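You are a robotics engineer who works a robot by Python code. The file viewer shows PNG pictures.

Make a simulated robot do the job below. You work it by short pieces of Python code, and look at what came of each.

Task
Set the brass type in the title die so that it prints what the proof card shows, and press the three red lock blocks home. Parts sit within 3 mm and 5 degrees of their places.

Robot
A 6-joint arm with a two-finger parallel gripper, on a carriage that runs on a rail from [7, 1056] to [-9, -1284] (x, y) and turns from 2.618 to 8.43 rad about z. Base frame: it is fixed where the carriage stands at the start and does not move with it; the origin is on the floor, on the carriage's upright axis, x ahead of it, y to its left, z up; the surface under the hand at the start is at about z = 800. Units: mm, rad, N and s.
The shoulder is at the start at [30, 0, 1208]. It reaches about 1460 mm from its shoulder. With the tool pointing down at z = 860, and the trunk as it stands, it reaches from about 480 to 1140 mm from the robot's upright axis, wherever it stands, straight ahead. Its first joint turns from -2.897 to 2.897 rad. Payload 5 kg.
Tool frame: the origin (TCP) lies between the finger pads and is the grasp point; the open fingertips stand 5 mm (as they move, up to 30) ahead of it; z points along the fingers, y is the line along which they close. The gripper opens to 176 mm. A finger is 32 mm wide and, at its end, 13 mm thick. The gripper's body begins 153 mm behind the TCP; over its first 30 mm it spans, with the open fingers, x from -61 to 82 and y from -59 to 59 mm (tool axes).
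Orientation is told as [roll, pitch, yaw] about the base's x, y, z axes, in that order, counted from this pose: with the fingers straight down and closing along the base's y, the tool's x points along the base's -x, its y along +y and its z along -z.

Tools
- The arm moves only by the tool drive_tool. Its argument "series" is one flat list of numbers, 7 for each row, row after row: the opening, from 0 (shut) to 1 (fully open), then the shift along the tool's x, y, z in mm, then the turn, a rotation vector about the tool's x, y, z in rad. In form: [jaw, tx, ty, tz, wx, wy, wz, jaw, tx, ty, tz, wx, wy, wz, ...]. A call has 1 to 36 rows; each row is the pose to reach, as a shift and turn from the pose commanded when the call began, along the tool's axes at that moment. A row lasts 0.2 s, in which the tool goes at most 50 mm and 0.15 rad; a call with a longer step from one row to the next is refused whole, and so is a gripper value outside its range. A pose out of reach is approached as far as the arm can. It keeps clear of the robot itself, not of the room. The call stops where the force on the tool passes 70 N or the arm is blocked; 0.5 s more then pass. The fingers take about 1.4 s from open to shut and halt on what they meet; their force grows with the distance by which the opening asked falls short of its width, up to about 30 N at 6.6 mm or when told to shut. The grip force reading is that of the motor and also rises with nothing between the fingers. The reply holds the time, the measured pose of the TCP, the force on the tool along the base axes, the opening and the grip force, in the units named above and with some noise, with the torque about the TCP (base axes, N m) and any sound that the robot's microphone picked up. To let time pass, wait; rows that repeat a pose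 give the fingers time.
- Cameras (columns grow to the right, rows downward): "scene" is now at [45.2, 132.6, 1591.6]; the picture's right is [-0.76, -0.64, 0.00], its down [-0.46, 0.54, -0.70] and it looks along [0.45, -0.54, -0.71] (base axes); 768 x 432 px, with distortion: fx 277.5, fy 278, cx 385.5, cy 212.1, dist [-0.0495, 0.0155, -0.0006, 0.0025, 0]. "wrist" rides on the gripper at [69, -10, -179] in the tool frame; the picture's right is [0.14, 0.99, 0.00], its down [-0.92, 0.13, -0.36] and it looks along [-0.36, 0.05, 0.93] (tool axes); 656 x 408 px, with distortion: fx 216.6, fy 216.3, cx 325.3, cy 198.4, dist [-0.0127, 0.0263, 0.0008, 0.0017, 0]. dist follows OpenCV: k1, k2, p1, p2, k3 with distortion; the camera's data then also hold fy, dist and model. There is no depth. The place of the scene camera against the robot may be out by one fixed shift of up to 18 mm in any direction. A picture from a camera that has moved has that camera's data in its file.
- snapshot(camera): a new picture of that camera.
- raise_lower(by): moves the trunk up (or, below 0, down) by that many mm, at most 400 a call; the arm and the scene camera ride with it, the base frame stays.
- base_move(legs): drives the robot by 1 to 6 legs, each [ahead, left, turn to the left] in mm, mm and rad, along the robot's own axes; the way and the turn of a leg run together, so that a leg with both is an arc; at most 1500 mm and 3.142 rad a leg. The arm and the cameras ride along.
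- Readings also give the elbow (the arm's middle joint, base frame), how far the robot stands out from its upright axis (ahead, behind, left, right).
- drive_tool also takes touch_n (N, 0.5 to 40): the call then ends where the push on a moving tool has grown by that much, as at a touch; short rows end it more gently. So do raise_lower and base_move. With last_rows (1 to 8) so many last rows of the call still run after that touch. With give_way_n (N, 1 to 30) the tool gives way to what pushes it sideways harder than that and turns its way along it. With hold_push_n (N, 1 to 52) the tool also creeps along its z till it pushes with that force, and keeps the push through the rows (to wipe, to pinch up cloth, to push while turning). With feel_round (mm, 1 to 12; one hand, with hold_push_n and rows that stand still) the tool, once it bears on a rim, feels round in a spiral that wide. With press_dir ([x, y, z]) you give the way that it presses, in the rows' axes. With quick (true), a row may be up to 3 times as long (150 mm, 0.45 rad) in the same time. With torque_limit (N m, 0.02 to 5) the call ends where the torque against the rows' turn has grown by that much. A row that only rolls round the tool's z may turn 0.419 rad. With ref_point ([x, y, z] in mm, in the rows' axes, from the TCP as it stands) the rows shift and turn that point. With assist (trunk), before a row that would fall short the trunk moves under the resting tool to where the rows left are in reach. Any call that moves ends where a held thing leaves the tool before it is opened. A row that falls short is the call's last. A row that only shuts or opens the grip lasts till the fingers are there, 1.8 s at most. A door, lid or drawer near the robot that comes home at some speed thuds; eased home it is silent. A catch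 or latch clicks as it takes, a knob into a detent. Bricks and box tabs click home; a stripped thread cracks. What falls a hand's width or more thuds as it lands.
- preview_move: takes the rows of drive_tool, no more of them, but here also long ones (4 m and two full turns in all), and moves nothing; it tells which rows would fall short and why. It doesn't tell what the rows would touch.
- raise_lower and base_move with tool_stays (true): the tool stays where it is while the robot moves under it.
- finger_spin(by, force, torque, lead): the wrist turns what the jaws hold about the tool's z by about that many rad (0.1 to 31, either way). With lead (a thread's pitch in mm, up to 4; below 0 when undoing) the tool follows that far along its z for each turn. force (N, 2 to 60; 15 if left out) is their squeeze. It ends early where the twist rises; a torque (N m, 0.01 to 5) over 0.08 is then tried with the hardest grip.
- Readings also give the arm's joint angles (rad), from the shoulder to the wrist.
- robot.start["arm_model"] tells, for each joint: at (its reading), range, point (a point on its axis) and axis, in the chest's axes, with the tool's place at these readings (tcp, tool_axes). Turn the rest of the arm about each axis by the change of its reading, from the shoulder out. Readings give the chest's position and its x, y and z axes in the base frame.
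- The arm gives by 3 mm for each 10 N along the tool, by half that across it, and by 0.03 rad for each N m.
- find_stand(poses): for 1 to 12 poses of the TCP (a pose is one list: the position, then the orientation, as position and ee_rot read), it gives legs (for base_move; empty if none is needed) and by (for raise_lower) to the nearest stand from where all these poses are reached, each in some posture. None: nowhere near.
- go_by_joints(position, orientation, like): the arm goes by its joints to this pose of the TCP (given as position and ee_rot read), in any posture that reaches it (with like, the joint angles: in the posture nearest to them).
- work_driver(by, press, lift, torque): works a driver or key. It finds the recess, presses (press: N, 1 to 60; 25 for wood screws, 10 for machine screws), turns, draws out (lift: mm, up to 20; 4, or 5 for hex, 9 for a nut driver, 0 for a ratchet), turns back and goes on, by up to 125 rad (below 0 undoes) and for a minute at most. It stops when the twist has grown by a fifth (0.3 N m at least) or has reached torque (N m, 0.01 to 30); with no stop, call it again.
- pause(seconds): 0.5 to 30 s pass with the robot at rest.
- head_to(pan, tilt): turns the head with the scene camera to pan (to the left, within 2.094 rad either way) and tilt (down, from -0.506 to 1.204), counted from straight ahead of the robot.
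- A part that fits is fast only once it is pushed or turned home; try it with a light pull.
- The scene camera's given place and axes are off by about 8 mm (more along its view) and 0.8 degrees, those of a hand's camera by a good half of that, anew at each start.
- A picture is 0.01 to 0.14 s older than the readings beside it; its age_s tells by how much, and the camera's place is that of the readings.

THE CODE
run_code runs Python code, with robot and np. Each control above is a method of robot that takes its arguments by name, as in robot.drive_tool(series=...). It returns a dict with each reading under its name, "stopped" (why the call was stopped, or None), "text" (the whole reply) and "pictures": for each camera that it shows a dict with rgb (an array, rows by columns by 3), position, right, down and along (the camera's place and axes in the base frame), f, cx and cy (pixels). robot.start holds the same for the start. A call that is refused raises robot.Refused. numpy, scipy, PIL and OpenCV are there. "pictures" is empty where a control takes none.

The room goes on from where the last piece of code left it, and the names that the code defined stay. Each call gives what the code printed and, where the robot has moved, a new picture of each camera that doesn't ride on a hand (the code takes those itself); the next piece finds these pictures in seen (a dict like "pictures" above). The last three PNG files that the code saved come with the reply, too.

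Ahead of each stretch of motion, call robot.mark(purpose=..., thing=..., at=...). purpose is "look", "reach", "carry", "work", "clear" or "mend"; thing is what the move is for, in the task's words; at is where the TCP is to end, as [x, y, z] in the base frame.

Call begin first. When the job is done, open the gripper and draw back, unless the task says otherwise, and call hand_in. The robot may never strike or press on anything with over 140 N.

Request:
begin()

```text
The code runs in /workdir/runs/start0.
t: 0.0
position: [337.2, -566.4, 1075.6]
ee_rot: [-0.001, 0.0, 0.0]
contact_force: [0.0, 0.2, -0.7]
moment: [-0.01, -0.01, 0.02]
grip_width: 176.2
grip_force: 0.2
joint angles: [1.073, 0.473, 0.0, 2.053, 0.0, 0.618, -1.073]
elbow: [190.4, -293.8, 1763.1]
trunk travel left (down, up): [-175.0, 175.0]
robot x, y, heading: [-1.3, -2.1, -0.002]
stands out: [404.0, 247.0, 1287.0, 1515.0]
chest position: [-0.3, -0.2, 1207.2]
chest axes: [[1.0, 0.0, 0.0], [0.0, 1.0, 0.0], [0.0, 0.0, 1.0]]
head pan, tilt: [-0.871, 0.789]
at 0 s; pictures: scene
```

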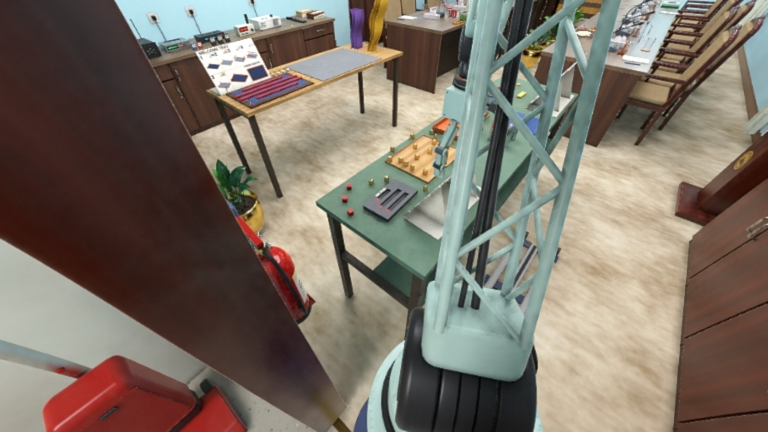

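```python
from PIL import Image
import pprint
print(robot.start.keys())
for k,v in robot.start.items():
    if k!='pictures': print(k, v)
s=robot.snapshot(camera='scene'); w=robot.snapshot(camera='wrist')
print(s.keys())
for r in (s,w):
    for n,p in r['pictures'].items():
        print(n,{k:v for k,v in p.items() if k!='rgb'})
S=s['pictures']['scene'];W=w['pictures']['wrist']
Image.fromarray(S['rgb']).crop((300,90,560,290)).resize((1300,1000),Image.LANCZOS).save('s.png')
Image.fromarray(W['rgb']).resize((1312,816),Image.LANCZOS).save('w.png')
```

```text
dict_keys(['stopped', 'text', 't', 'position', 'ee_rot', 'contact_force', 'moment', 'grip_width', 'grip_force', 'joint angles', 'elbow', 'trunk travel left (down, up)', 'robot x, y, heading', 'stands out', 'chest position', 'chest axes', 'head pan, tilt', 'pictures', 'arm_model'])
stopped None
text t: 0.0
position: [337.2, -566.4, 1075.6]
ee_rot: [-0.001, 0.0, 0.0]
contact_force: [0.0, 0.2, -0.7]
moment: [-0.01, -0.01, 0.02]
grip_width: 176.2
grip_force: 0.2
joint angles: [1.073, 0.473, 0.0, 2.053, 0.0, 0.618, -1.073]
elbow: [190.4, -293.8, 1763.1]
trunk travel left (down, up): [-175.0, 175.0]
robot x, y, heading: [-1.3, -2.1, -0.002]
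stands out: [404.0, 247.0, 1287.0, 1515.0]
chest position: [-0.3, -0.2, 1207.2]
chest axes: [[1.0, 0.0, 0.0], [0.0, 1.0, 0.0], [0.0, 0.0, 1.0]]
head pan, tilt: [-0.871, 0.789]
t 0.0
position [337.2, -566.4, 1075.6]
ee_rot [-0.001, 0.0, 0.0]
contact_force [0.0, 0.2, -0.7]
moment [-0.01, -0.01, 0.02]
grip_width 176.2
grip_force 0.2
joint angles [1.073, 0.473, 0.0, 2.053, 0.0, 0.618, -1.073]
elbow [190.4, -293.8, 1763.1]
trunk travel left (down, up) [-175.0, 175.0]
robot x, y, heading [-1.3, -2.1, -0.002]
stands out [404.0, 247.0, 1287.0, 1515.0]
chest position [-0.3, -0.2, 1207.2]
chest axes [[1.0, 0.0, 0.0], [0.0, 1.0, 0.0], [0.0, 0.0, 1.0]]
head pan, tilt [-0.871, 0.789]
arm_model {'at': [1.07355, 0.47281, 0.0, 2.05181, 0.0, 0.61697, -1.07355], 'range': [[-2.86234, 2.86234], [-1.46608, 2.05949], [0.0, 0.0], [0.03491, 2.56563], [-2.86234, 2.86234], [-2.00713, 2.00713], [-3.00197, 3.00197]], 'point': [[30.0, 0.0, -178.0], [30.0, 0.0, 0.0], [72.3, -78.0, 173.5], [190.2, -295.3, 557.8], [249.3, -404.1, 461.1], [337.6, -566.7, 200.2], [337.6, -566.7, 130.2]], 'axis': [[0.0, 0.0, -1.0], [0.8789, 0.477, 0.0], [0.0, 0.0, 0.0], [0.8789, 0.477, 0.0], [0.276, -0.5085, -0.8156], [0.8789, 0.477, 0.0], [0.0, 0.0, -1.0]], 'slides': [False, False, False, False, False, False, False], 'tcp': [337.6, -566.7, -132.8], 'tool_axes': [[-1.0, -0.0001, 0.0], [-0.0001, 1.0, 0.0], [0.0, 0.0, -1.0]]}
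dict_keys(['stopped', 'text', 'taken', 'pictures'])
scene {'position': array([  45.2,  132.6, 1591.6]), 'right': array([-0.7645, -0.6447,  0.    ]), 'down': array([-0.4573,  0.5423, -0.7048]), 'along': array([ 0.4544, -0.5388, -0.7094]), 'f': 277.5, 'cx': 385.5, 'cy': 212.1, 'fy': 278.0, 'dist': array([-0.0495,  0.0155, -0.0006,  0.0025,  0.    ]), 'model': 'radial', 'age_s': 0.03}
wrist {'position': array([ 268.7, -576.4, 1254.3]), 'right': array([-1.380e-01,  9.904e-01, -2.000e-04]), 'down': array([0.923 , 0.1287, 0.3627]), 'along': array([ 0.3592,  0.0498, -0.9319]), 'f': 216.6, 'cx': 325.3, 'cy': 198.4, 'fy': 216.3, 'dist': array([-0.0127,  0.0263,  0.0008,  0.0017,  0.    ]), 'model': 'radial', 'age_s': 0.037}
at 0 s; pictures: s.png, w.png
```

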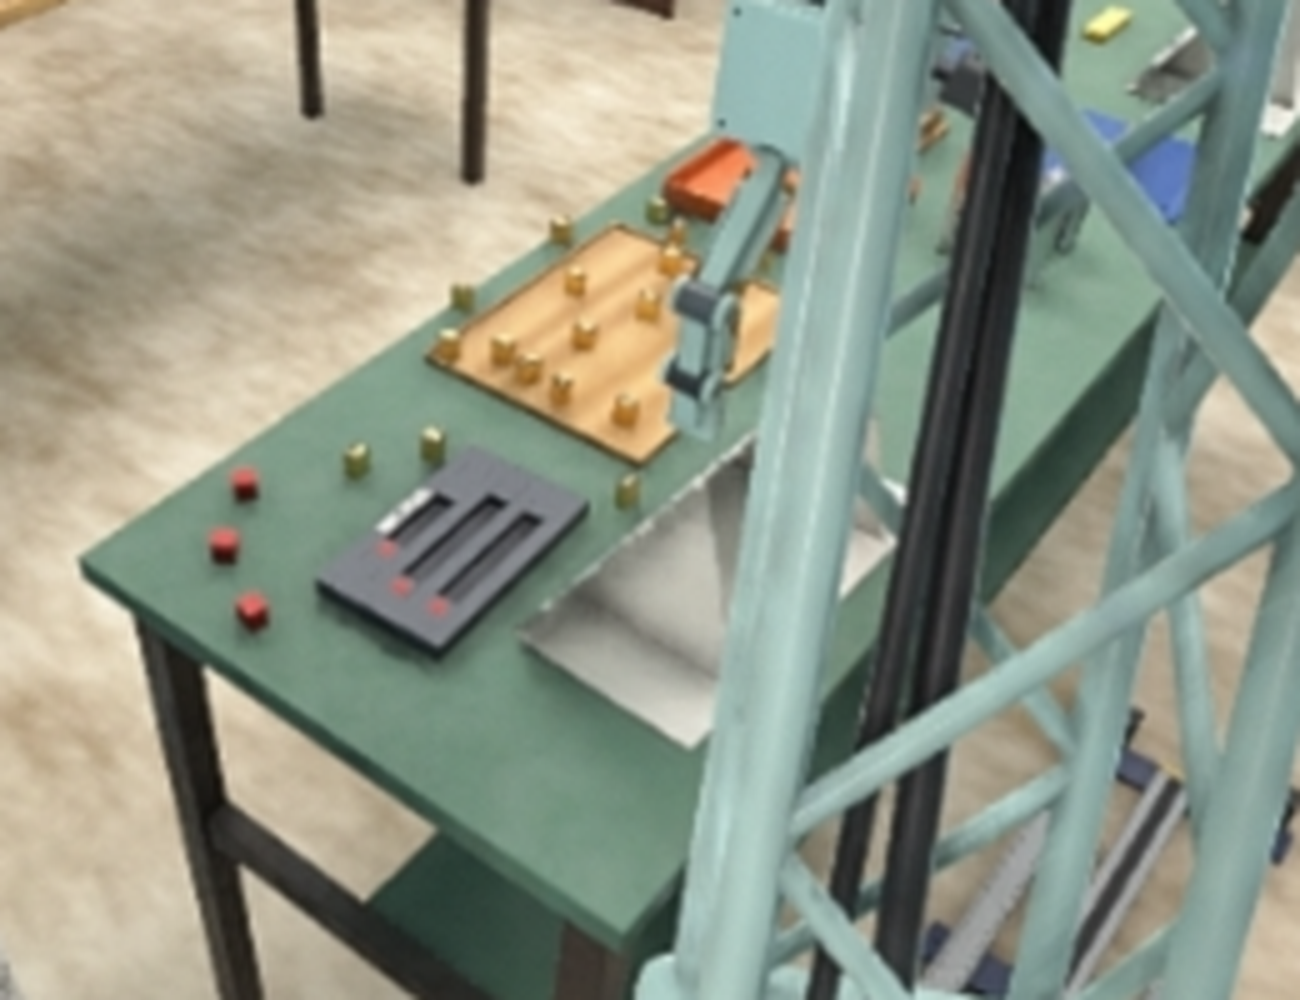

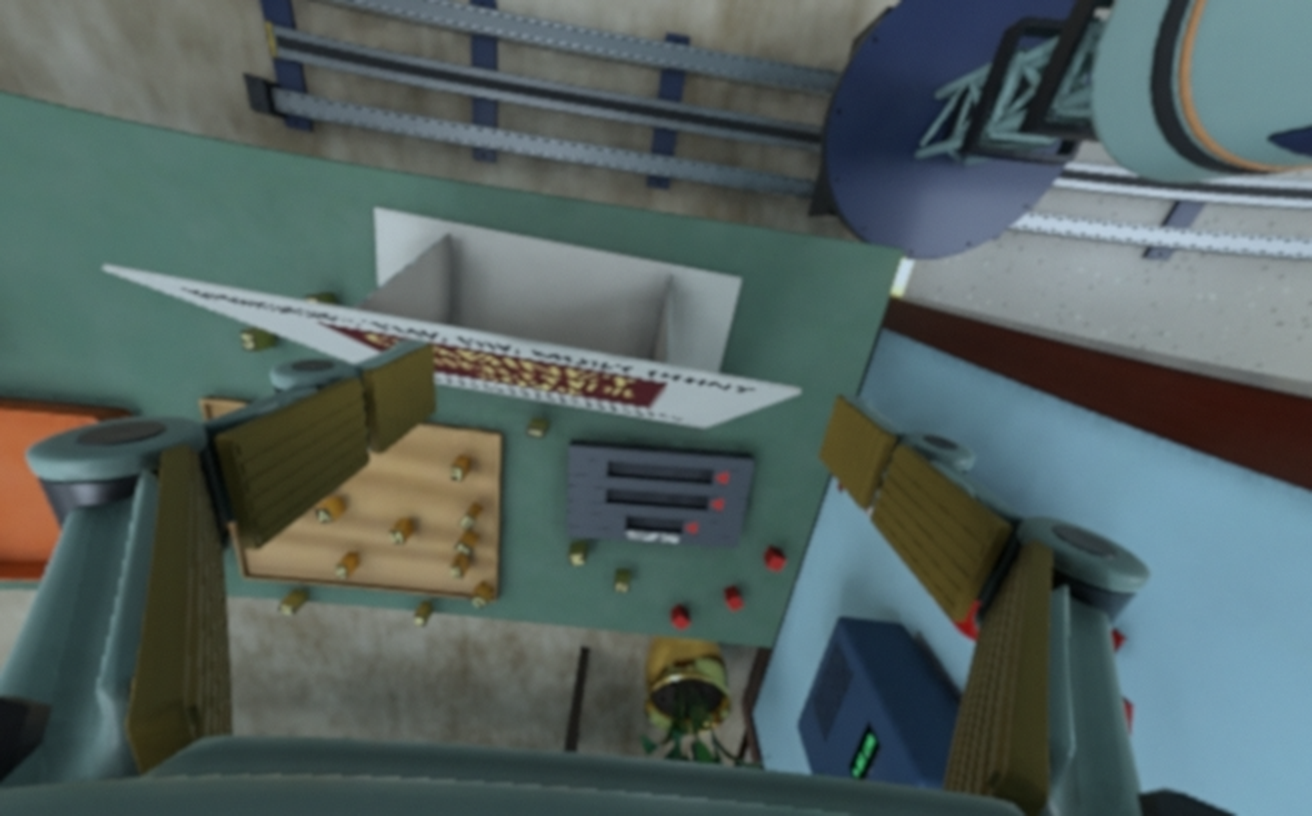

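```python
import cv2
from scipy.spatial.transform import Rotation as Rot
def KD(p): return np.array([[p['f'],0,p['cx']],[0,p['fy'],p['cy']],[0,0,1.]]), np.array(p['dist'],float)
def Rc(p): return np.array([p['right'],p['down'],p['along']],float).T
def ray(p,uv):
    K,D=KD(p); n=cv2.undistortPoints(np.array(uv,float).reshape(-1,1,2),K,D).reshape(-1,2)
    d=np.c_[n,np.ones(len(n))]@Rc(p).T
    return d/np.linalg.norm(d,axis=1)[:,None]
def onz(p,uv,z):
    d=ray(p,uv); o=np.array(p['position']); return o+d*((z-o[2])/d[:,2])[:,None]
def proj(p,X):
    K,D=KD(p); Xc=(np.array(X,float).reshape(-1,3)-p['position'])@Rc(p)
    return cv2.projectPoints(Xc,np.zeros(3),np.zeros(3),K,D)[0].reshape(-1,2)
def tri(obs):
    A=np.zeros((3,3));b=np.zeros(3)
    for p,uv in obs:
        d=ray(p,uv)[0];M=np.eye(3)-np.outer(d,d);A+=M;b+=M@p['position']
    X=np.linalg.solve(A,b)
    return X,[np.round(proj(p,X)[0]-uv,1) for p,uv in obs]
np.set_printoptions(suppress=True,precision=1,linewidth=150)
sc=lambda u,v:((u+.5)/5-.5+300,(v+.5)/5-.5+90)
wc=lambda u,v:((u+.5)/2-.5,(v+.5)/2-.5)
for n,a,b in [('red1',(245,483),(681,617)),('red2',(224,545),(734,598)),('red3',(252,610),(775,559)),('die c1',(318,580),(738,547)),('die c2',(438,648),(754,457)),('die c3',(590,502),(570,443)),('tablecorner',(82,560),(775,648)),('tc2',(625,925),(903,257)),('cardbase',(520,635),(707,428)),('cardbase2',(692,745),(741,277)),('t',(627,490),(538,428)),('tray',(640,463),(503,432))]:
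    print(n,tri([(S,sc(*a)),(W,wc(*b))]))
print(onz(W,[wc(103,267),wc(801,391)],1000),onz(W,[wc(103,267),wc(801,391)],1050))
print(onz(W,[wc(375,208),wc(741,277),wc(707,428)],800))
Image.fromarray(W['rgb']).crop((40,110,420,330)).resize((1520,880),Image.LANCZOS).save('w.png')
```

```text
red1 (array([ 757.1, -468.9,  817. ]), [array([0.7, 1.4]), array([-0.4,  2.7])])
red2 (array([ 715.1, -403.6,  815.4]), [array([0.8, 1.4]), array([-0.3,  2.6])])
red3 (array([ 642.8, -365.2,  816.1]), [array([0.9, 1.4]), array([-0.1,  2.7])])
die c1 (array([ 622.9, -419. ,  823.3]), [array([0.7, 1. ]), array([-0.2,  2.1])])
die c2 (array([ 500.4, -425.8,  820.7]), [array([1.5, 1.4]), array([-0.1,  3.4])])
die c3 (array([ 509. , -635.1,  824.7]), [array([1.2, 1.2]), array([-0.2,  3.2])])
tablecorner (array([ 805. , -322.7,  805.4]), [array([0.4, 0.8]), array([-0.1,  1.4])])
tc2 (array([ 262.6, -326.8,  806.3]), [array([0.8, 0.3]), array([-0.1,  1.4])])
cardbase (array([ 470.6, -484.8,  812.6]), [array([0.6, 0.6]), array([-0. ,  1.5])])
cardbase2 (array([ 306.3, -480.5,  811.1]), [array([1.6, 0.7]), array([0.2, 3.2])])
t (array([ 496.4, -672. ,  821.6]), [array([1.2, 1.1]), array([-0.2,  3.1])])
tray (array([ 508.7, -711.4,  819.5]), [array([1.3, 1.2]), array([-0.2,  3.4])])
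[[ 332.2 -869.3 1000. ]
 [ 349.5 -470.5 1000. ]] [[ 319.7 -811.7 1050. ]
 [ 333.6 -491.3 1050. ]]
[[ 286.5 -842.7  800. ]
 [ 301.1 -479.9  800. ]
 [ 472.7 -482.8  800. ]]
at 0 s; pictures: w.png
```

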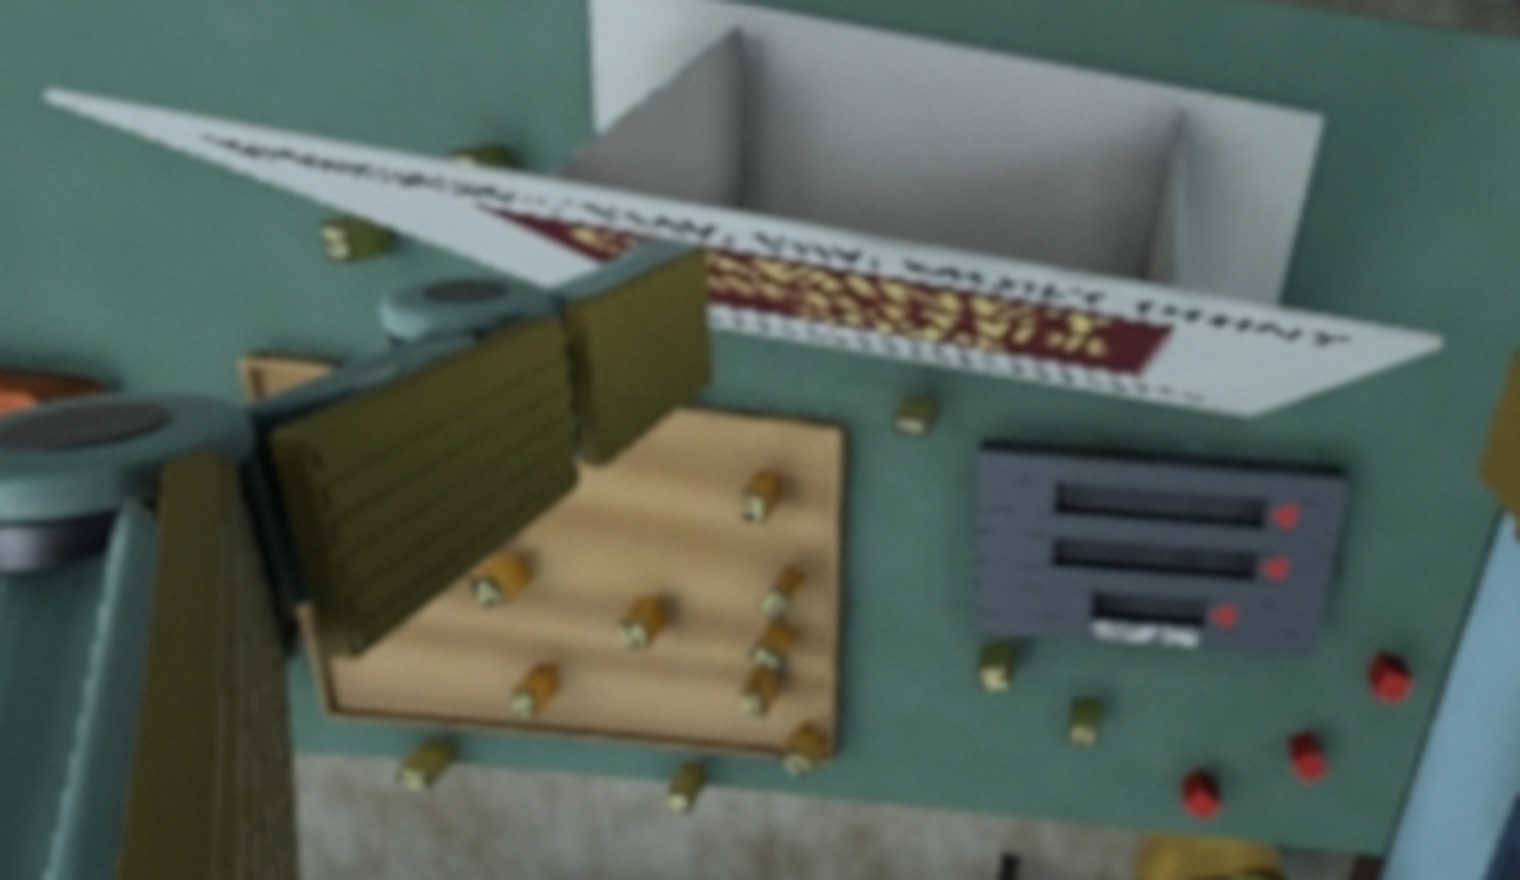

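```python
print('wall base',onz(W,[wc(882,330),wc(893,297),wc(752,715)],0))
print('door frame on floor (scene)',onz(S,[(345,405),(332,430)],0))
# door frame edge: rays
print(onz(S,[(115,0),(230,205),(345,405)],1200),onz(S,[(115,0),(230,205),(345,405)],800))
print(onz(W,[wc(1311,520),wc(1311,392)],800),onz(W,[wc(1311,520),wc(1311,392)],600))
w4=lambda u,v:((u+.5)/4-.5+40,(v+.5)/4-.5+110)
pts=[(338,240),(465,160),(912,420),(755,508),(487,588),(636,632),(775,600),(766,656),(755,700),(798,762),(524,702),(413,775),(681,797),(995,677),(1083,730)]
print(onz(W,[w4(*p) for p in pts],828))
print('slots',onz(W,[w4(*p) for p in [(1055,500),(1265,515),(1053,552),(1255,567),(1092,606),(1205,613)]],815))
print('wall box',onz(W,[wc(840,620),wc(800,720),wc(905,625)],600))
import inspect
print([m for m in dir(robot) if not m.startswith('_')])
for by in (0,):
    print(robot.find_stand(poses=[[525,-480,830,0,0,1.57],[525,-600,830,0,0,-1.57],[760,-470,815,0,0,0],[740,-900,820,0,0,0],[400,-930,820,0,0,0],[496,-672,820,0,0,0]]))
```

```text
wall base [[ 448.8  130.4    0. ]
 [ 352.7  129.8    0. ]
 [2154.4  124.9    0. ]]
door frame on floor (scene) [[366.8  58.9   0. ]
 [341.8 167.7   0. ]]
[[4284.2 -690.5 1200. ]
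 [ 556.7   28.  1200. ]
 [ 124.3  114.5 1200. ]] [[ 8614.2 -1531.3   800. ]
 [ 1079.1   -78.8   800. ]
 [  205.2    95.9   800. ]]
[[488.6 218.8 800. ]
 [343.2 121.3 800. ]] [[585.4 568.9 600. ]
 [376.  428.4 600. ]]
[[ 427.1 -960.7  828. ]
 [ 377.5 -893.9  828. ]
 [ 488.  -672.9  828. ]
 [ 555.9 -759.3  828. ]
 [ 632.3 -916.6  828. ]
 [ 653.3 -832.5  828. ]
 [ 618.2 -748.9  828. ]
 [ 660.8 -755.   828. ]
 [ 696.4 -762.5  828. ]
 [ 744.1 -736.   828. ]
 [ 716.7 -904.8  828. ]
 [ 785.3 -979.7  828. ]
 [ 784.8 -812.3  828. ]
 [ 657.4 -614.7  828. ]
 [ 691.9 -556.1  828. ]]
slots [[ 534.9 -591.   815. ]
 [ 527.9 -468.1  815. ]
 [ 570.6 -588.6  815. ]
 [ 564.3 -467.2  815. ]
 [ 606.2 -561.   815. ]
 [ 601.7 -491.5  815. ]]
wall box [[ 947.   -97.2  600. ]
 [1251.9 -100.2  600. ]
 [ 940.3   35.2  600. ]]
['Refused', 'start']
{'stopped': None, 'text': 'legs: [[-2.6, -369.8, 0.0]]\nby: 0.0', 'legs': [[-2.6, -369.8, 0.0]], 'by': 0.0, 'pictures': {}}
at 0 s; pictures: scene
```

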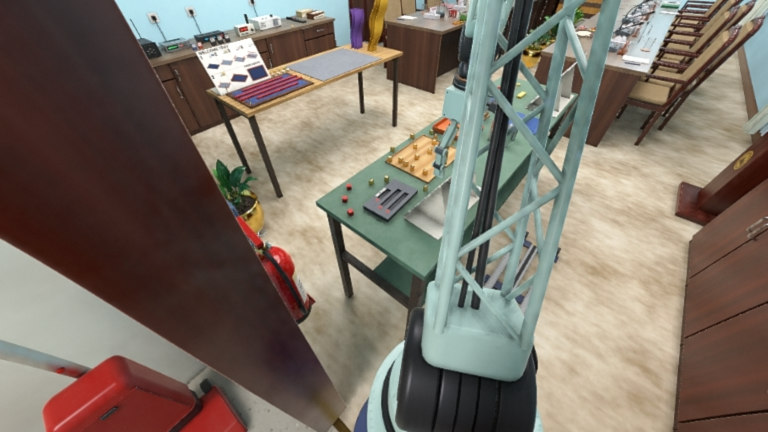

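```python
robot.mark(purpose="reach",thing="brass type (stand that reaches type and die)",at=[335,-966,1076])
r=robot.base_move(legs=[[-2.0,-400,0]])
print(r['text'])
W1=robot.snapshot(camera='wrist')['pictures']['wrist']
Image.fromarray(W1['rgb']).resize((1312,816),Image.LANCZOS).save('w.png')
```

```text
t: 2.8
position: [340.7, -966.8, 1074.2]
ee_rot: [0.001, -0.003, 0.009]
contact_force: [0.2, 0.1, -0.2]
moment: [-0.01, 0.07, 0.04]
grip_width: 176.2
grip_force: 0.1
joint angles: [1.073, 0.473, 0.0, 2.053, 0.0, 0.618, -1.075]
elbow: [189.9, -698.7, 1765.7]
trunk travel left (down, up): [-175.0, 175.0]
robot x, y, heading: [-1.6, -404.1, 0.007]
stands out: [404.0, 247.0, 1691.0, 1113.0]
chest position: [-1.8, -402.9, 1208.3]
chest axes: [[1.0, 0.0088, -0.0002], [-0.0088, 1.0, 0.0], [0.0002, 0.0, 1.0]]
head pan, tilt: [-0.871, 0.789]
at 3 s; pictures: scene, w.png
```

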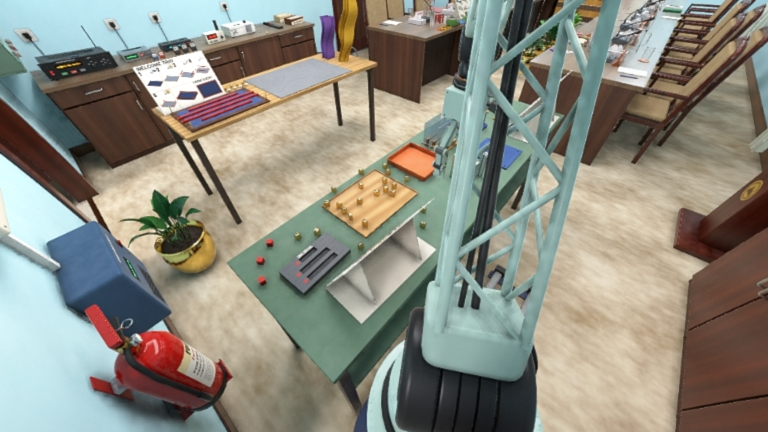

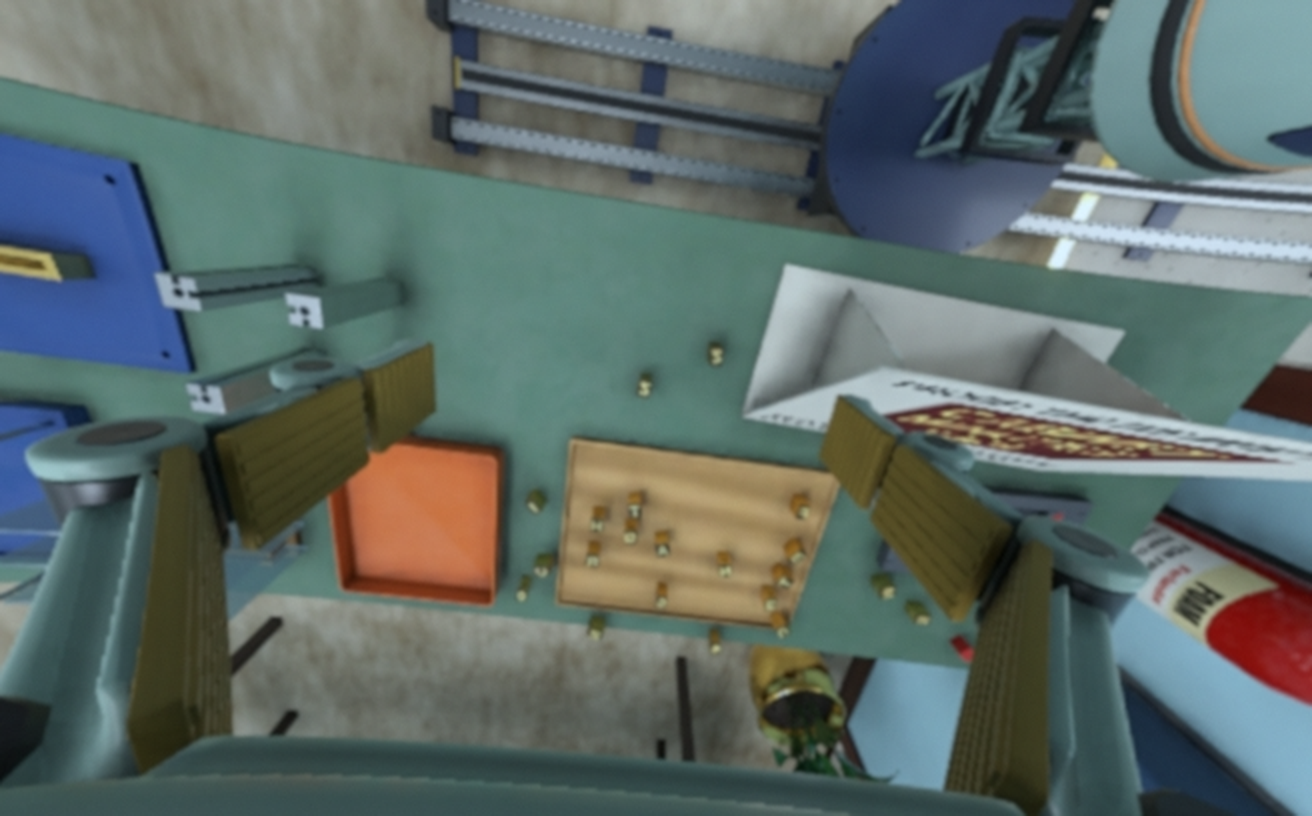

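```python
R0=np.diag([-1.,1,-1])
def Rm(e): return Rot.from_euler('xyz',e).as_matrix()@R0
def eul(R): return Rot.from_matrix(R@R0).as_euler('xyz')
last=r
def pose(r): return np.array(r['position'],float),Rm(r['ee_rot'])
P1,R1=pose(r)
camT=R1.T@(W1['position']-P1); camR=R1.T@Rc(W1)
print(camT,np.round(camR,4).tolist())
def vcam(P,e):
    R=Rm(e); C=R@camR; d=dict(W1); d.update(position=np.array(P)+R@camT,right=C[:,0],down=C[:,1],along=C[:,2]); return d
# card top corner by triangulation
print(tri([(W,wc(103,267)),(W1,wc(884,368))]))
print(tri([(W,wc(375,208)),(W1,wc(786,264))]))
print(tri([(W,wc(741,277)),(W1,wc(1124,331))]))
card=np.array([[470,-843,800],[470,-482,800],[340,-482,1023],[340,-843,1023]])
die=np.array([[500,-425,818],[623,-420,818],[630,-632,818],[509,-635,818]])
ims=[]
for P,e in [([590,-600,1020],[0,0,np.pi/2]),([600,-720,1020],[0,0,-np.pi/2]),([560,-700,980],[0,0.3,-np.pi/2]),([560,-560,980],[0,0.3,np.pi/2])]:
    e2=eul(Rot.from_euler('y',e[1]).as_matrix()@Rm([0,0,e[2]]))
    c=vcam(P,e2); im=W1['rgb'].copy()
    for poly,col in((card,(255,0,0)),(die,(255,255,0))):
        cv2.polylines(im,[proj(c,poly).astype(np.int32)],True,col,2)
    ims.append(im); print(c['position'])
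Image.fromarray(np.vstack([np.hstack(ims[:2]),np.hstack(ims[2:])])).save('v.png')
```

```text
[  68.2   -9.7 -180.6] [[0.139, -0.9242, -0.3556], [0.9903, 0.1298, 0.05], [-0.0001, -0.359, 0.9333]]
(array([ 324.7, -839.4, 1025.8]), [array([-0.1, -1.1]), array([-0.2,  0.9])])
(array([ 285.1, -839.7,  805.3]), [array([-0.1, -0.7]), array([-0.1,  0.6])])
(array([ 300.5, -480.7,  803.8]), [array([ 0. , -0.1]), array([-0.1,  0.2])])
[ 599.7 -668.2 1200.6]
[ 590.3 -651.8 1200.6]
[ 604.1 -631.8 1155.4]
[ 622.6 -628.2 1149.7]
at 3 s; pictures: v.png
```

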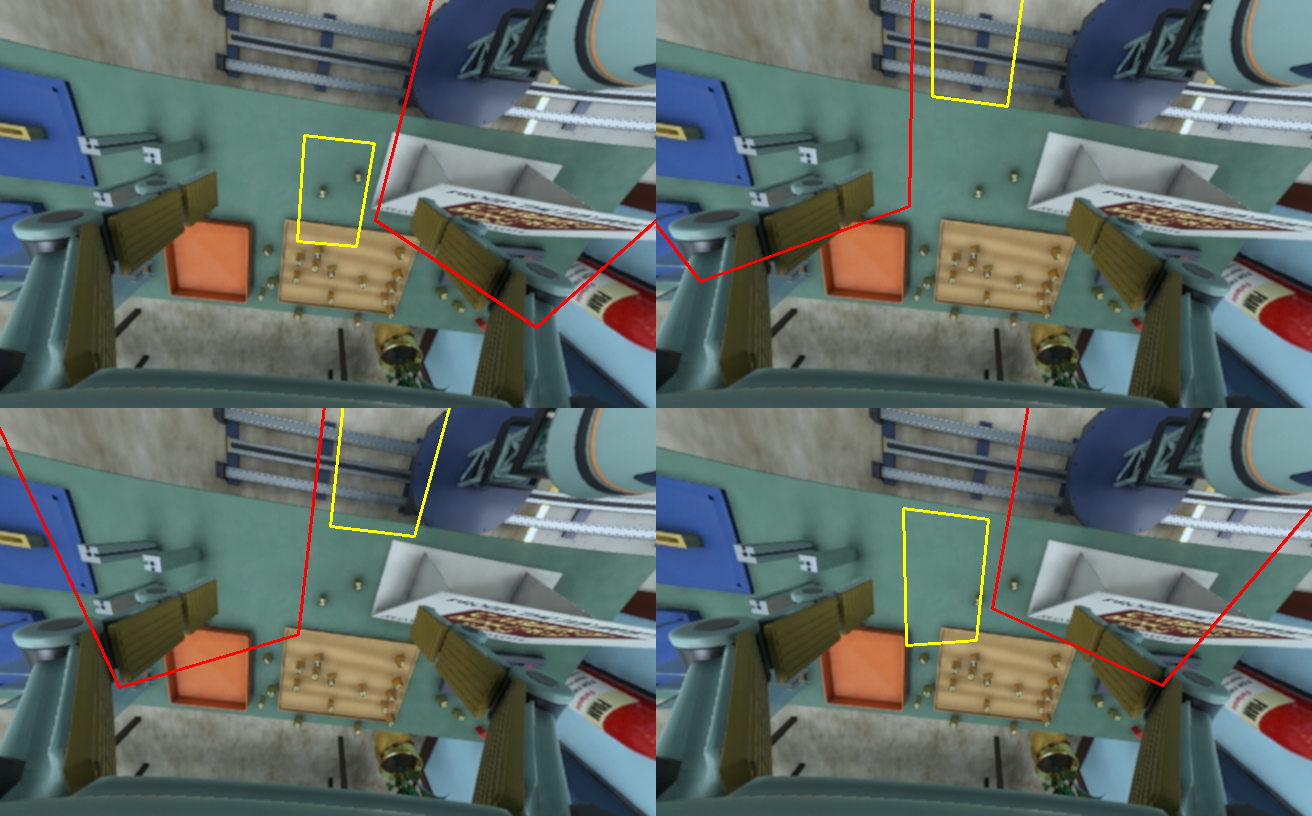

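```python
from scipy.interpolate import PchipInterpolator
CMD={'P':P1.copy(),'R':R1.copy(),'jaw':1.0}
LOG=[]
def rows_from(Ps,Rs,Js):
    P0,Rr=CMD['P'],CMD['R']; out=[]
    for P,R,j in zip(Ps,Rs,Js):
        out+= [float(np.clip(j,0,1))]+list(map(float,Rr.T@(P-P0)))+list(map(float,Rot.from_matrix(Rr.T@R).as_rotvec()))
    return out
def plan(wps,vmax=42,wmax=0.13,ease=True,nmin=2):
    # wps: list of (x,y,z,yaw[,jaw]); smooth path from the commanded pose
    e0=eul(CMD['R']); y0=CMD.get('yaw',e0[2])
    pts=[list(CMD['P'])+[y0,CMD['jaw']]]
    for w in wps:
        w=list(w)
        if len(w)==4: w.append(pts[-1][4])
        pts.append(w)
    pts=np.array(pts,float)
    d=np.maximum(np.linalg.norm(np.diff(pts[:,:3],axis=0),axis=1)/vmax,np.abs(np.diff(pts[:,3]))/wmax); d=np.maximum(d,0.3)
    s=np.r_[0,np.cumsum(d)]
    f=PchipInterpolator(s,pts,axis=0)
    ss=np.linspace(0,s[-1],600); q=f(ss)
    c=np.r_[0,np.cumsum(np.maximum(np.linalg.norm(np.diff(q[:,:3],axis=0),axis=1)/vmax,np.abs(np.diff(q[:,3]))/wmax)+1e-6)]
    n=max(nmin,int(np.ceil(c[-1]+(1.5 if ease else 0))))
    wts=np.ones(n)
    if ease and n>=4: wts[0]=0.5;wts[-1]=0.3;wts[-2]=0.7
    elif ease and n>=2: wts[-1]=0.5
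    u=np.cumsum(wts)/wts.sum()*c[-1]
    q=f(np.interp(u,c,ss)); q[-1]=pts[-1]
    k=np.linspace(0,1,n+1)[1:]
    Rs=[Rm([e0[0]*(1-a)+TILT[0]*a,e0[1]*(1-a)+TILT[1]*a,y]) for a,y in zip(k,q[:,3])]
    return q,Rs
TILT=[0,0]
def run(q,Rs,**kw):
    global last
    i=0
    while i<len(q):
        j=min(len(q),i+36)
        r=robot.drive_tool(series=rows_from(q[i:j,:3],Rs[i:j],q[i:j,4]),**kw)
        last=r; LOG.append(r['text'])
        if r['stopped']:
            print('STOPPED',r['stopped']); P,R=pose(r); CMD.update(P=P,R=R,jaw=q[j-1,4],yaw=q[j-1,3]+((r['ee_rot'][2]-q[j-1,3]+np.pi)%(2*np.pi)-np.pi)); return r
        CMD.update(P=q[j-1,:3].copy(),R=Rs[j-1],jaw=q[j-1,4],yaw=q[j-1,3]); i=j
    return r
def go(wps,vmax=42,wmax=0.13,ease=True,nmin=2,**kw):
    q,Rs=plan(wps,vmax,wmax,ease,nmin); return run(q,Rs,**kw)
def brief(r): print({k:r[k] for k in('t','position','ee_rot','contact_force','grip_width','grip_force','stopped')},r['joint angles'])
def snap(n=6,cam='wrist'):
    ps=[robot.snapshot(camera=cam)['pictures'][cam] for _ in range(n)]
    d=dict(ps[0]); d['rgbf']=np.mean([p['rgb'].astype(np.float32) for p in ps],0); d['rgb']=np.clip(d['rgbf']+.5,0,255).astype(np.uint8)
    for k in('position','right','down','along'): d[k]=np.mean([p[k] for p in ps],0)
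    d['sd']=np.std([p['position'] for p in ps],0); d['cmdP']=CMD['P'].copy(); d['cmdR']=CMD['R'].copy(); d['raw']=[p['rgb'] for p in ps]
    return d
q,Rs=plan([(480,-800,1075,0.75),(585,-585,1025,np.pi/2)])
print(len(q)); print(robot.preview_move(series=rows_from(q[:,:3],Rs,q[:,4]))['text'])
robot.mark(purpose="look",thing="proof card and title die",at=[585,-585,1025])
r=run(q,Rs); brief(r)
V={}
V['card']=snap(8); print(V['card']['sd'],V['card']['position'])
Image.fromarray(V['card']['rgb']).resize((1312,816),Image.LANCZOS).save('w.png')
```

```text
14
every row is in reach
{'t': 6.0, 'position': [585.1, -584.7, 1024.8], 'ee_rot': [0.004, 0.005, 1.572], 'contact_force': [0.2, 0.9, -0.7], 'grip_width': 176.2, 'grip_force': 0.0, 'stopped': None} [0.319, 0.485, 0.0, 2.21, -0.014, 0.45, -1.871]
[0. 0. 0.] [ 596.  -651.7 1202.5]
at 6 s; pictures: scene, w.png
```

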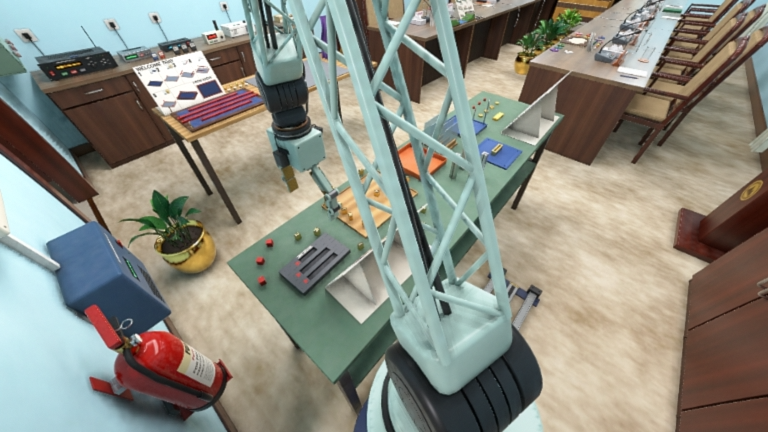

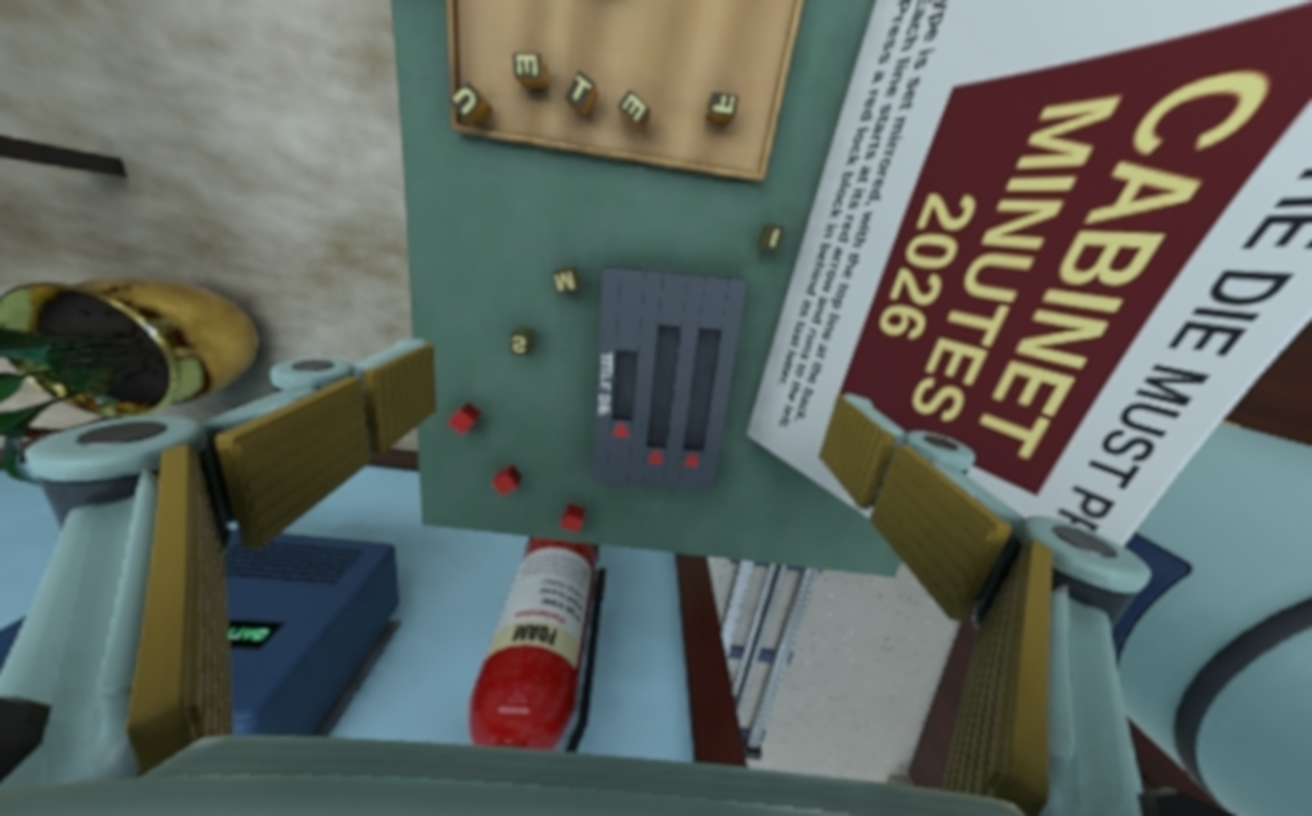

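```python
def rect(p,O,U,Vv,w,h,s=4,img=None):
    # plane patch: origin O (top-left), unit axes U (right) and Vv (down), size w x h mm, s px/mm
    a,b=np.meshgrid((np.arange(int(w*s))+.5)/s,(np.arange(int(h*s))+.5)/s)
    X=np.array(O,float)+a[...,None]*np.array(U,float)+b[...,None]*np.array(Vv,float)
    Xc=(X-p['position'])@Rc(p); x=Xc[...,0]/Xc[...,2]; y=Xc[...,1]/Xc[...,2]
    k1,k2,p1,p2,k3=p['dist']; r2=x*x+y*y; f=1+k1*r2+k2*r2*r2
    u=p['f']*(x*f+2*p1*x*y+p2*(r2+2*x*x))+p['cx']; v=p['fy']*(y*f+p1*(r2+2*y*y)+2*p2*x*y)+p['cy']
    src=p.get('rgbf',p['rgb']) if img is None else img
    return cv2.remap(src.astype(np.float32),u.astype(np.float32),v.astype(np.float32),cv2.INTER_LANCZOS4)
def sharp(p,sig=1.0,k=0.01):
    im=p['rgbf']; H,Wd=im.shape[:2]; pad=16
    im=np.pad(im,((pad,pad),(pad,pad),(0,0)),mode='reflect')
    fy=np.fft.fftfreq(im.shape[0])[:,None]; fx=np.fft.fftfreq(im.shape[1])[None]
    G=np.exp(-2*np.pi**2*sig**2*(fx**2+fy**2)); F=G*(1+k)/(G*G+k)
    return np.real(np.fft.ifft2(np.fft.fft2(im,axes=(0,1))*F[...,None],axes=(0,1)))[pad:-pad,pad:-pad].astype(np.float32)
def sv(a,n): Image.fromarray(np.clip(a,0,255).astype(np.uint8)).save(n)
top=np.array([324.7,-839.4,1025.8]); bl=np.array([458,-841,803.]); br=np.array([472,-482,803.])
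U=(br-bl)/np.linalg.norm(br-bl); Vv=bl-top; Vv-=U*(Vv@U); L=np.linalg.norm(Vv); Vv/=L
sv(rect(V['card'],top-10*U,U,Vv,380,L+10,4,sharp(V['card'],0.9,0.01)),'c.png')
```

```text
at 6 s; pictures: c.png
```

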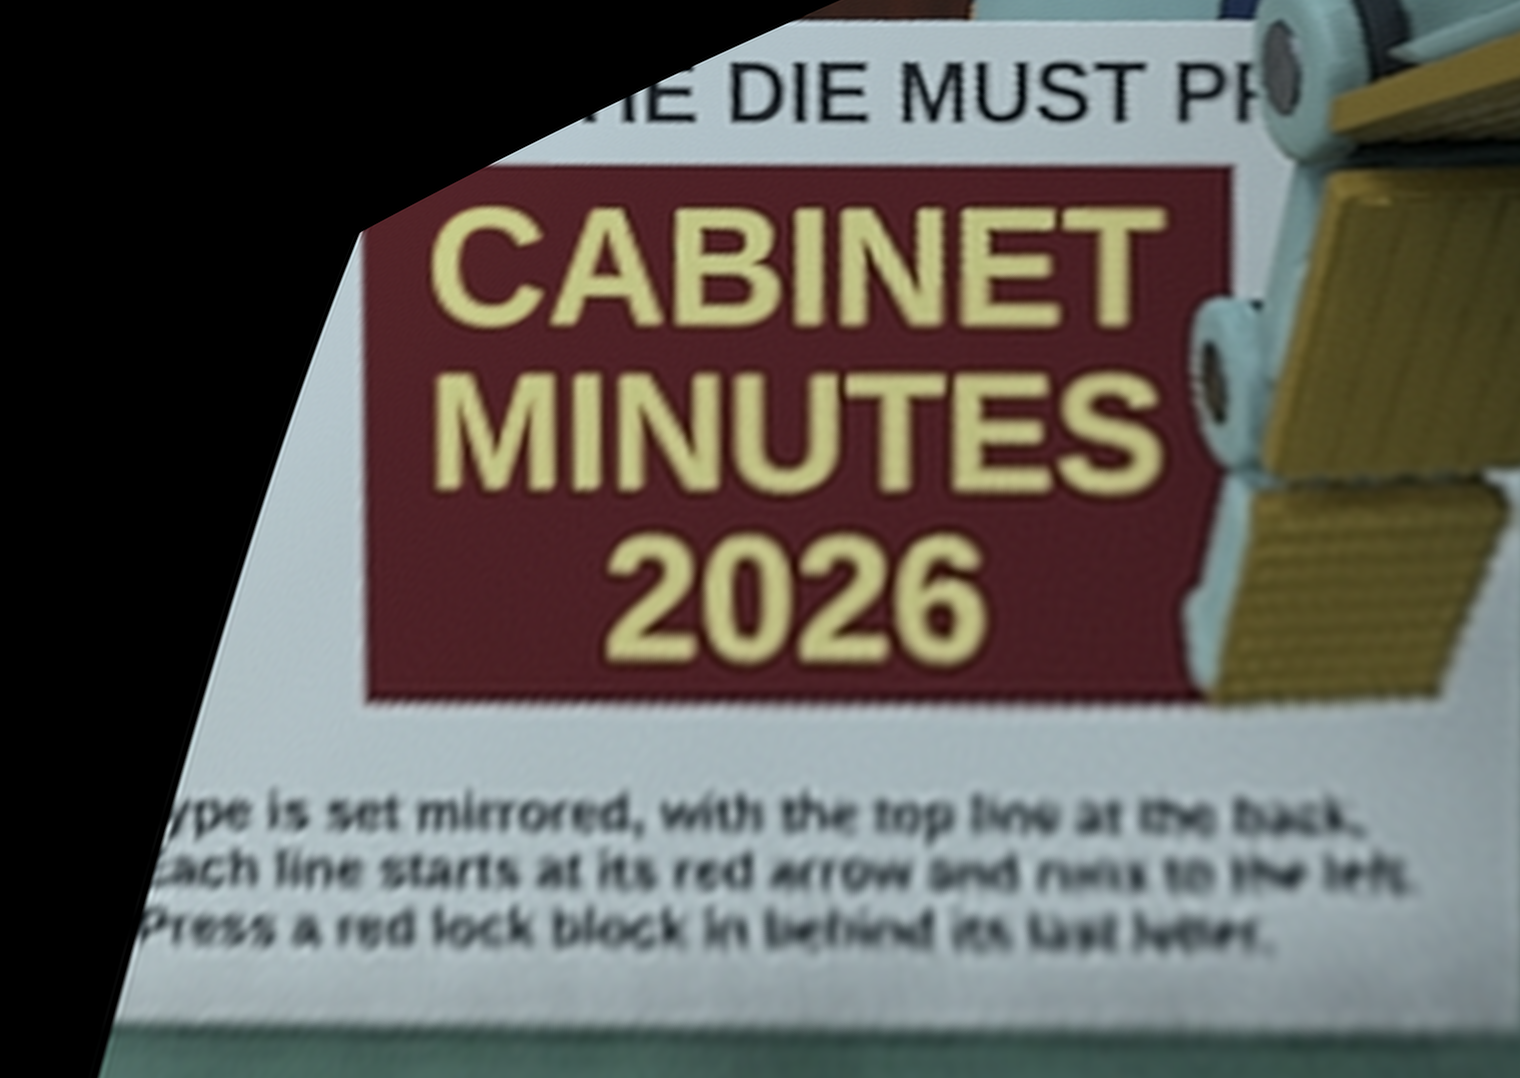

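```python
from PIL import ImageDraw
def topv(p,x0,x1,y0,y1,z,s=4,sh=(0.9,0.01),grid=20,gain=1.0):
    # right = +y, down = +x (as one who faces the card sees it)
    key=('sh',sh)
    if sh and key not in p: p[key]=sharp(p,*sh)
    a=rect(p,[x0,y0,z],[0,1,0],[1,0,0],y1-y0,x1-x0,s,p[key] if sh else None)
    im=Image.fromarray(np.clip(a*gain,0,255).astype(np.uint8)); d=ImageDraw.Draw(im)
    if grid:
        for y in np.arange(np.ceil(y0/grid)*grid,y1,grid):
            u=(y-y0)*s; d.line([(u,0),(u,8)],fill='yellow'); d.text((u+2,8),'%d'%y,fill='yellow')
        for x in np.arange(np.ceil(x0/grid)*grid,x1,grid):
            v=(x-x0)*s; d.line([(0,v),(8,v)],fill='yellow'); d.text((10,v-4),'%d'%x,fill='yellow')
    return im
topv(V['card'],460,800,-840,-330,822,3,gain=1.3).save('t.png')
```

```text
at 6 s; pictures: t.png
```

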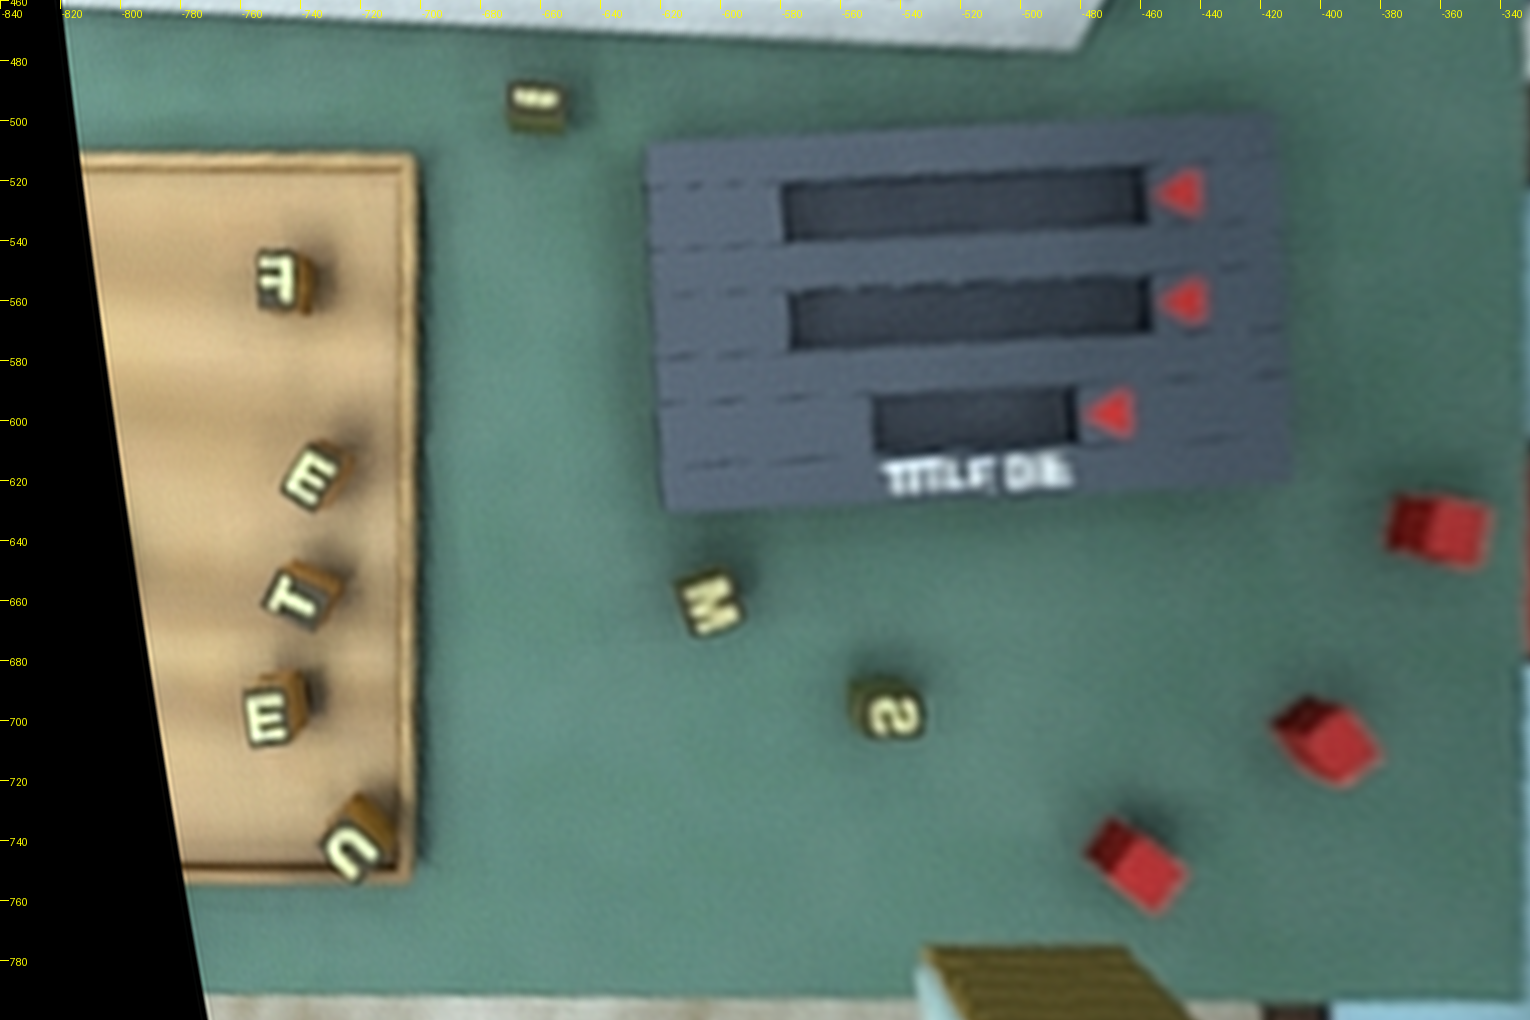

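```python
print(np.std(np.array(V['card']['raw'],float),0).mean())
V['far']=dict(W1); V['far']['rgbf']=W1['rgb'].astype(np.float32)
V['start']=dict(W); V['start']['rgbf']=W['rgb'].astype(np.float32)
topv(V['far'],350,820,-1120,-680,829,2.6,sh=(0.9,0.03),gain=1.2).save('t.png')
for k in ('start','far','card'):
    p=V[k]; print(k,p['position'],np.round(Rc(p),4).tolist())
camR0=R0.T@Rc(W)
np.set_printoptions(precision=4)
print(eul(Rc(W1)@camR0.T),eul(Rc(V['card'])@camR0.T))
np.set_printoptions(precision=1)
```

```text
4.18514681007734
start [ 268.7 -576.4 1254.3] [[-0.138, 0.923, 0.3592], [0.9904, 0.1287, 0.0498], [-0.0002, 0.3627, -0.9319]]
far [ 272.1 -977.3 1254.6] [[-0.1479, 0.9219, 0.3579], [0.989, 0.1377, 0.0542], [0.0007, 0.3619, -0.9322]]
card [ 596.  -651.7 1202.5] [[-0.9902, -0.1279, -0.0552], [-0.1392, 0.9246, 0.3544], [0.0057, 0.3586, -0.9335]]
[0.0008 0.0009 0.01  ] [0.0053 0.0051 1.572 ]
at 6 s; pictures: t.png
```

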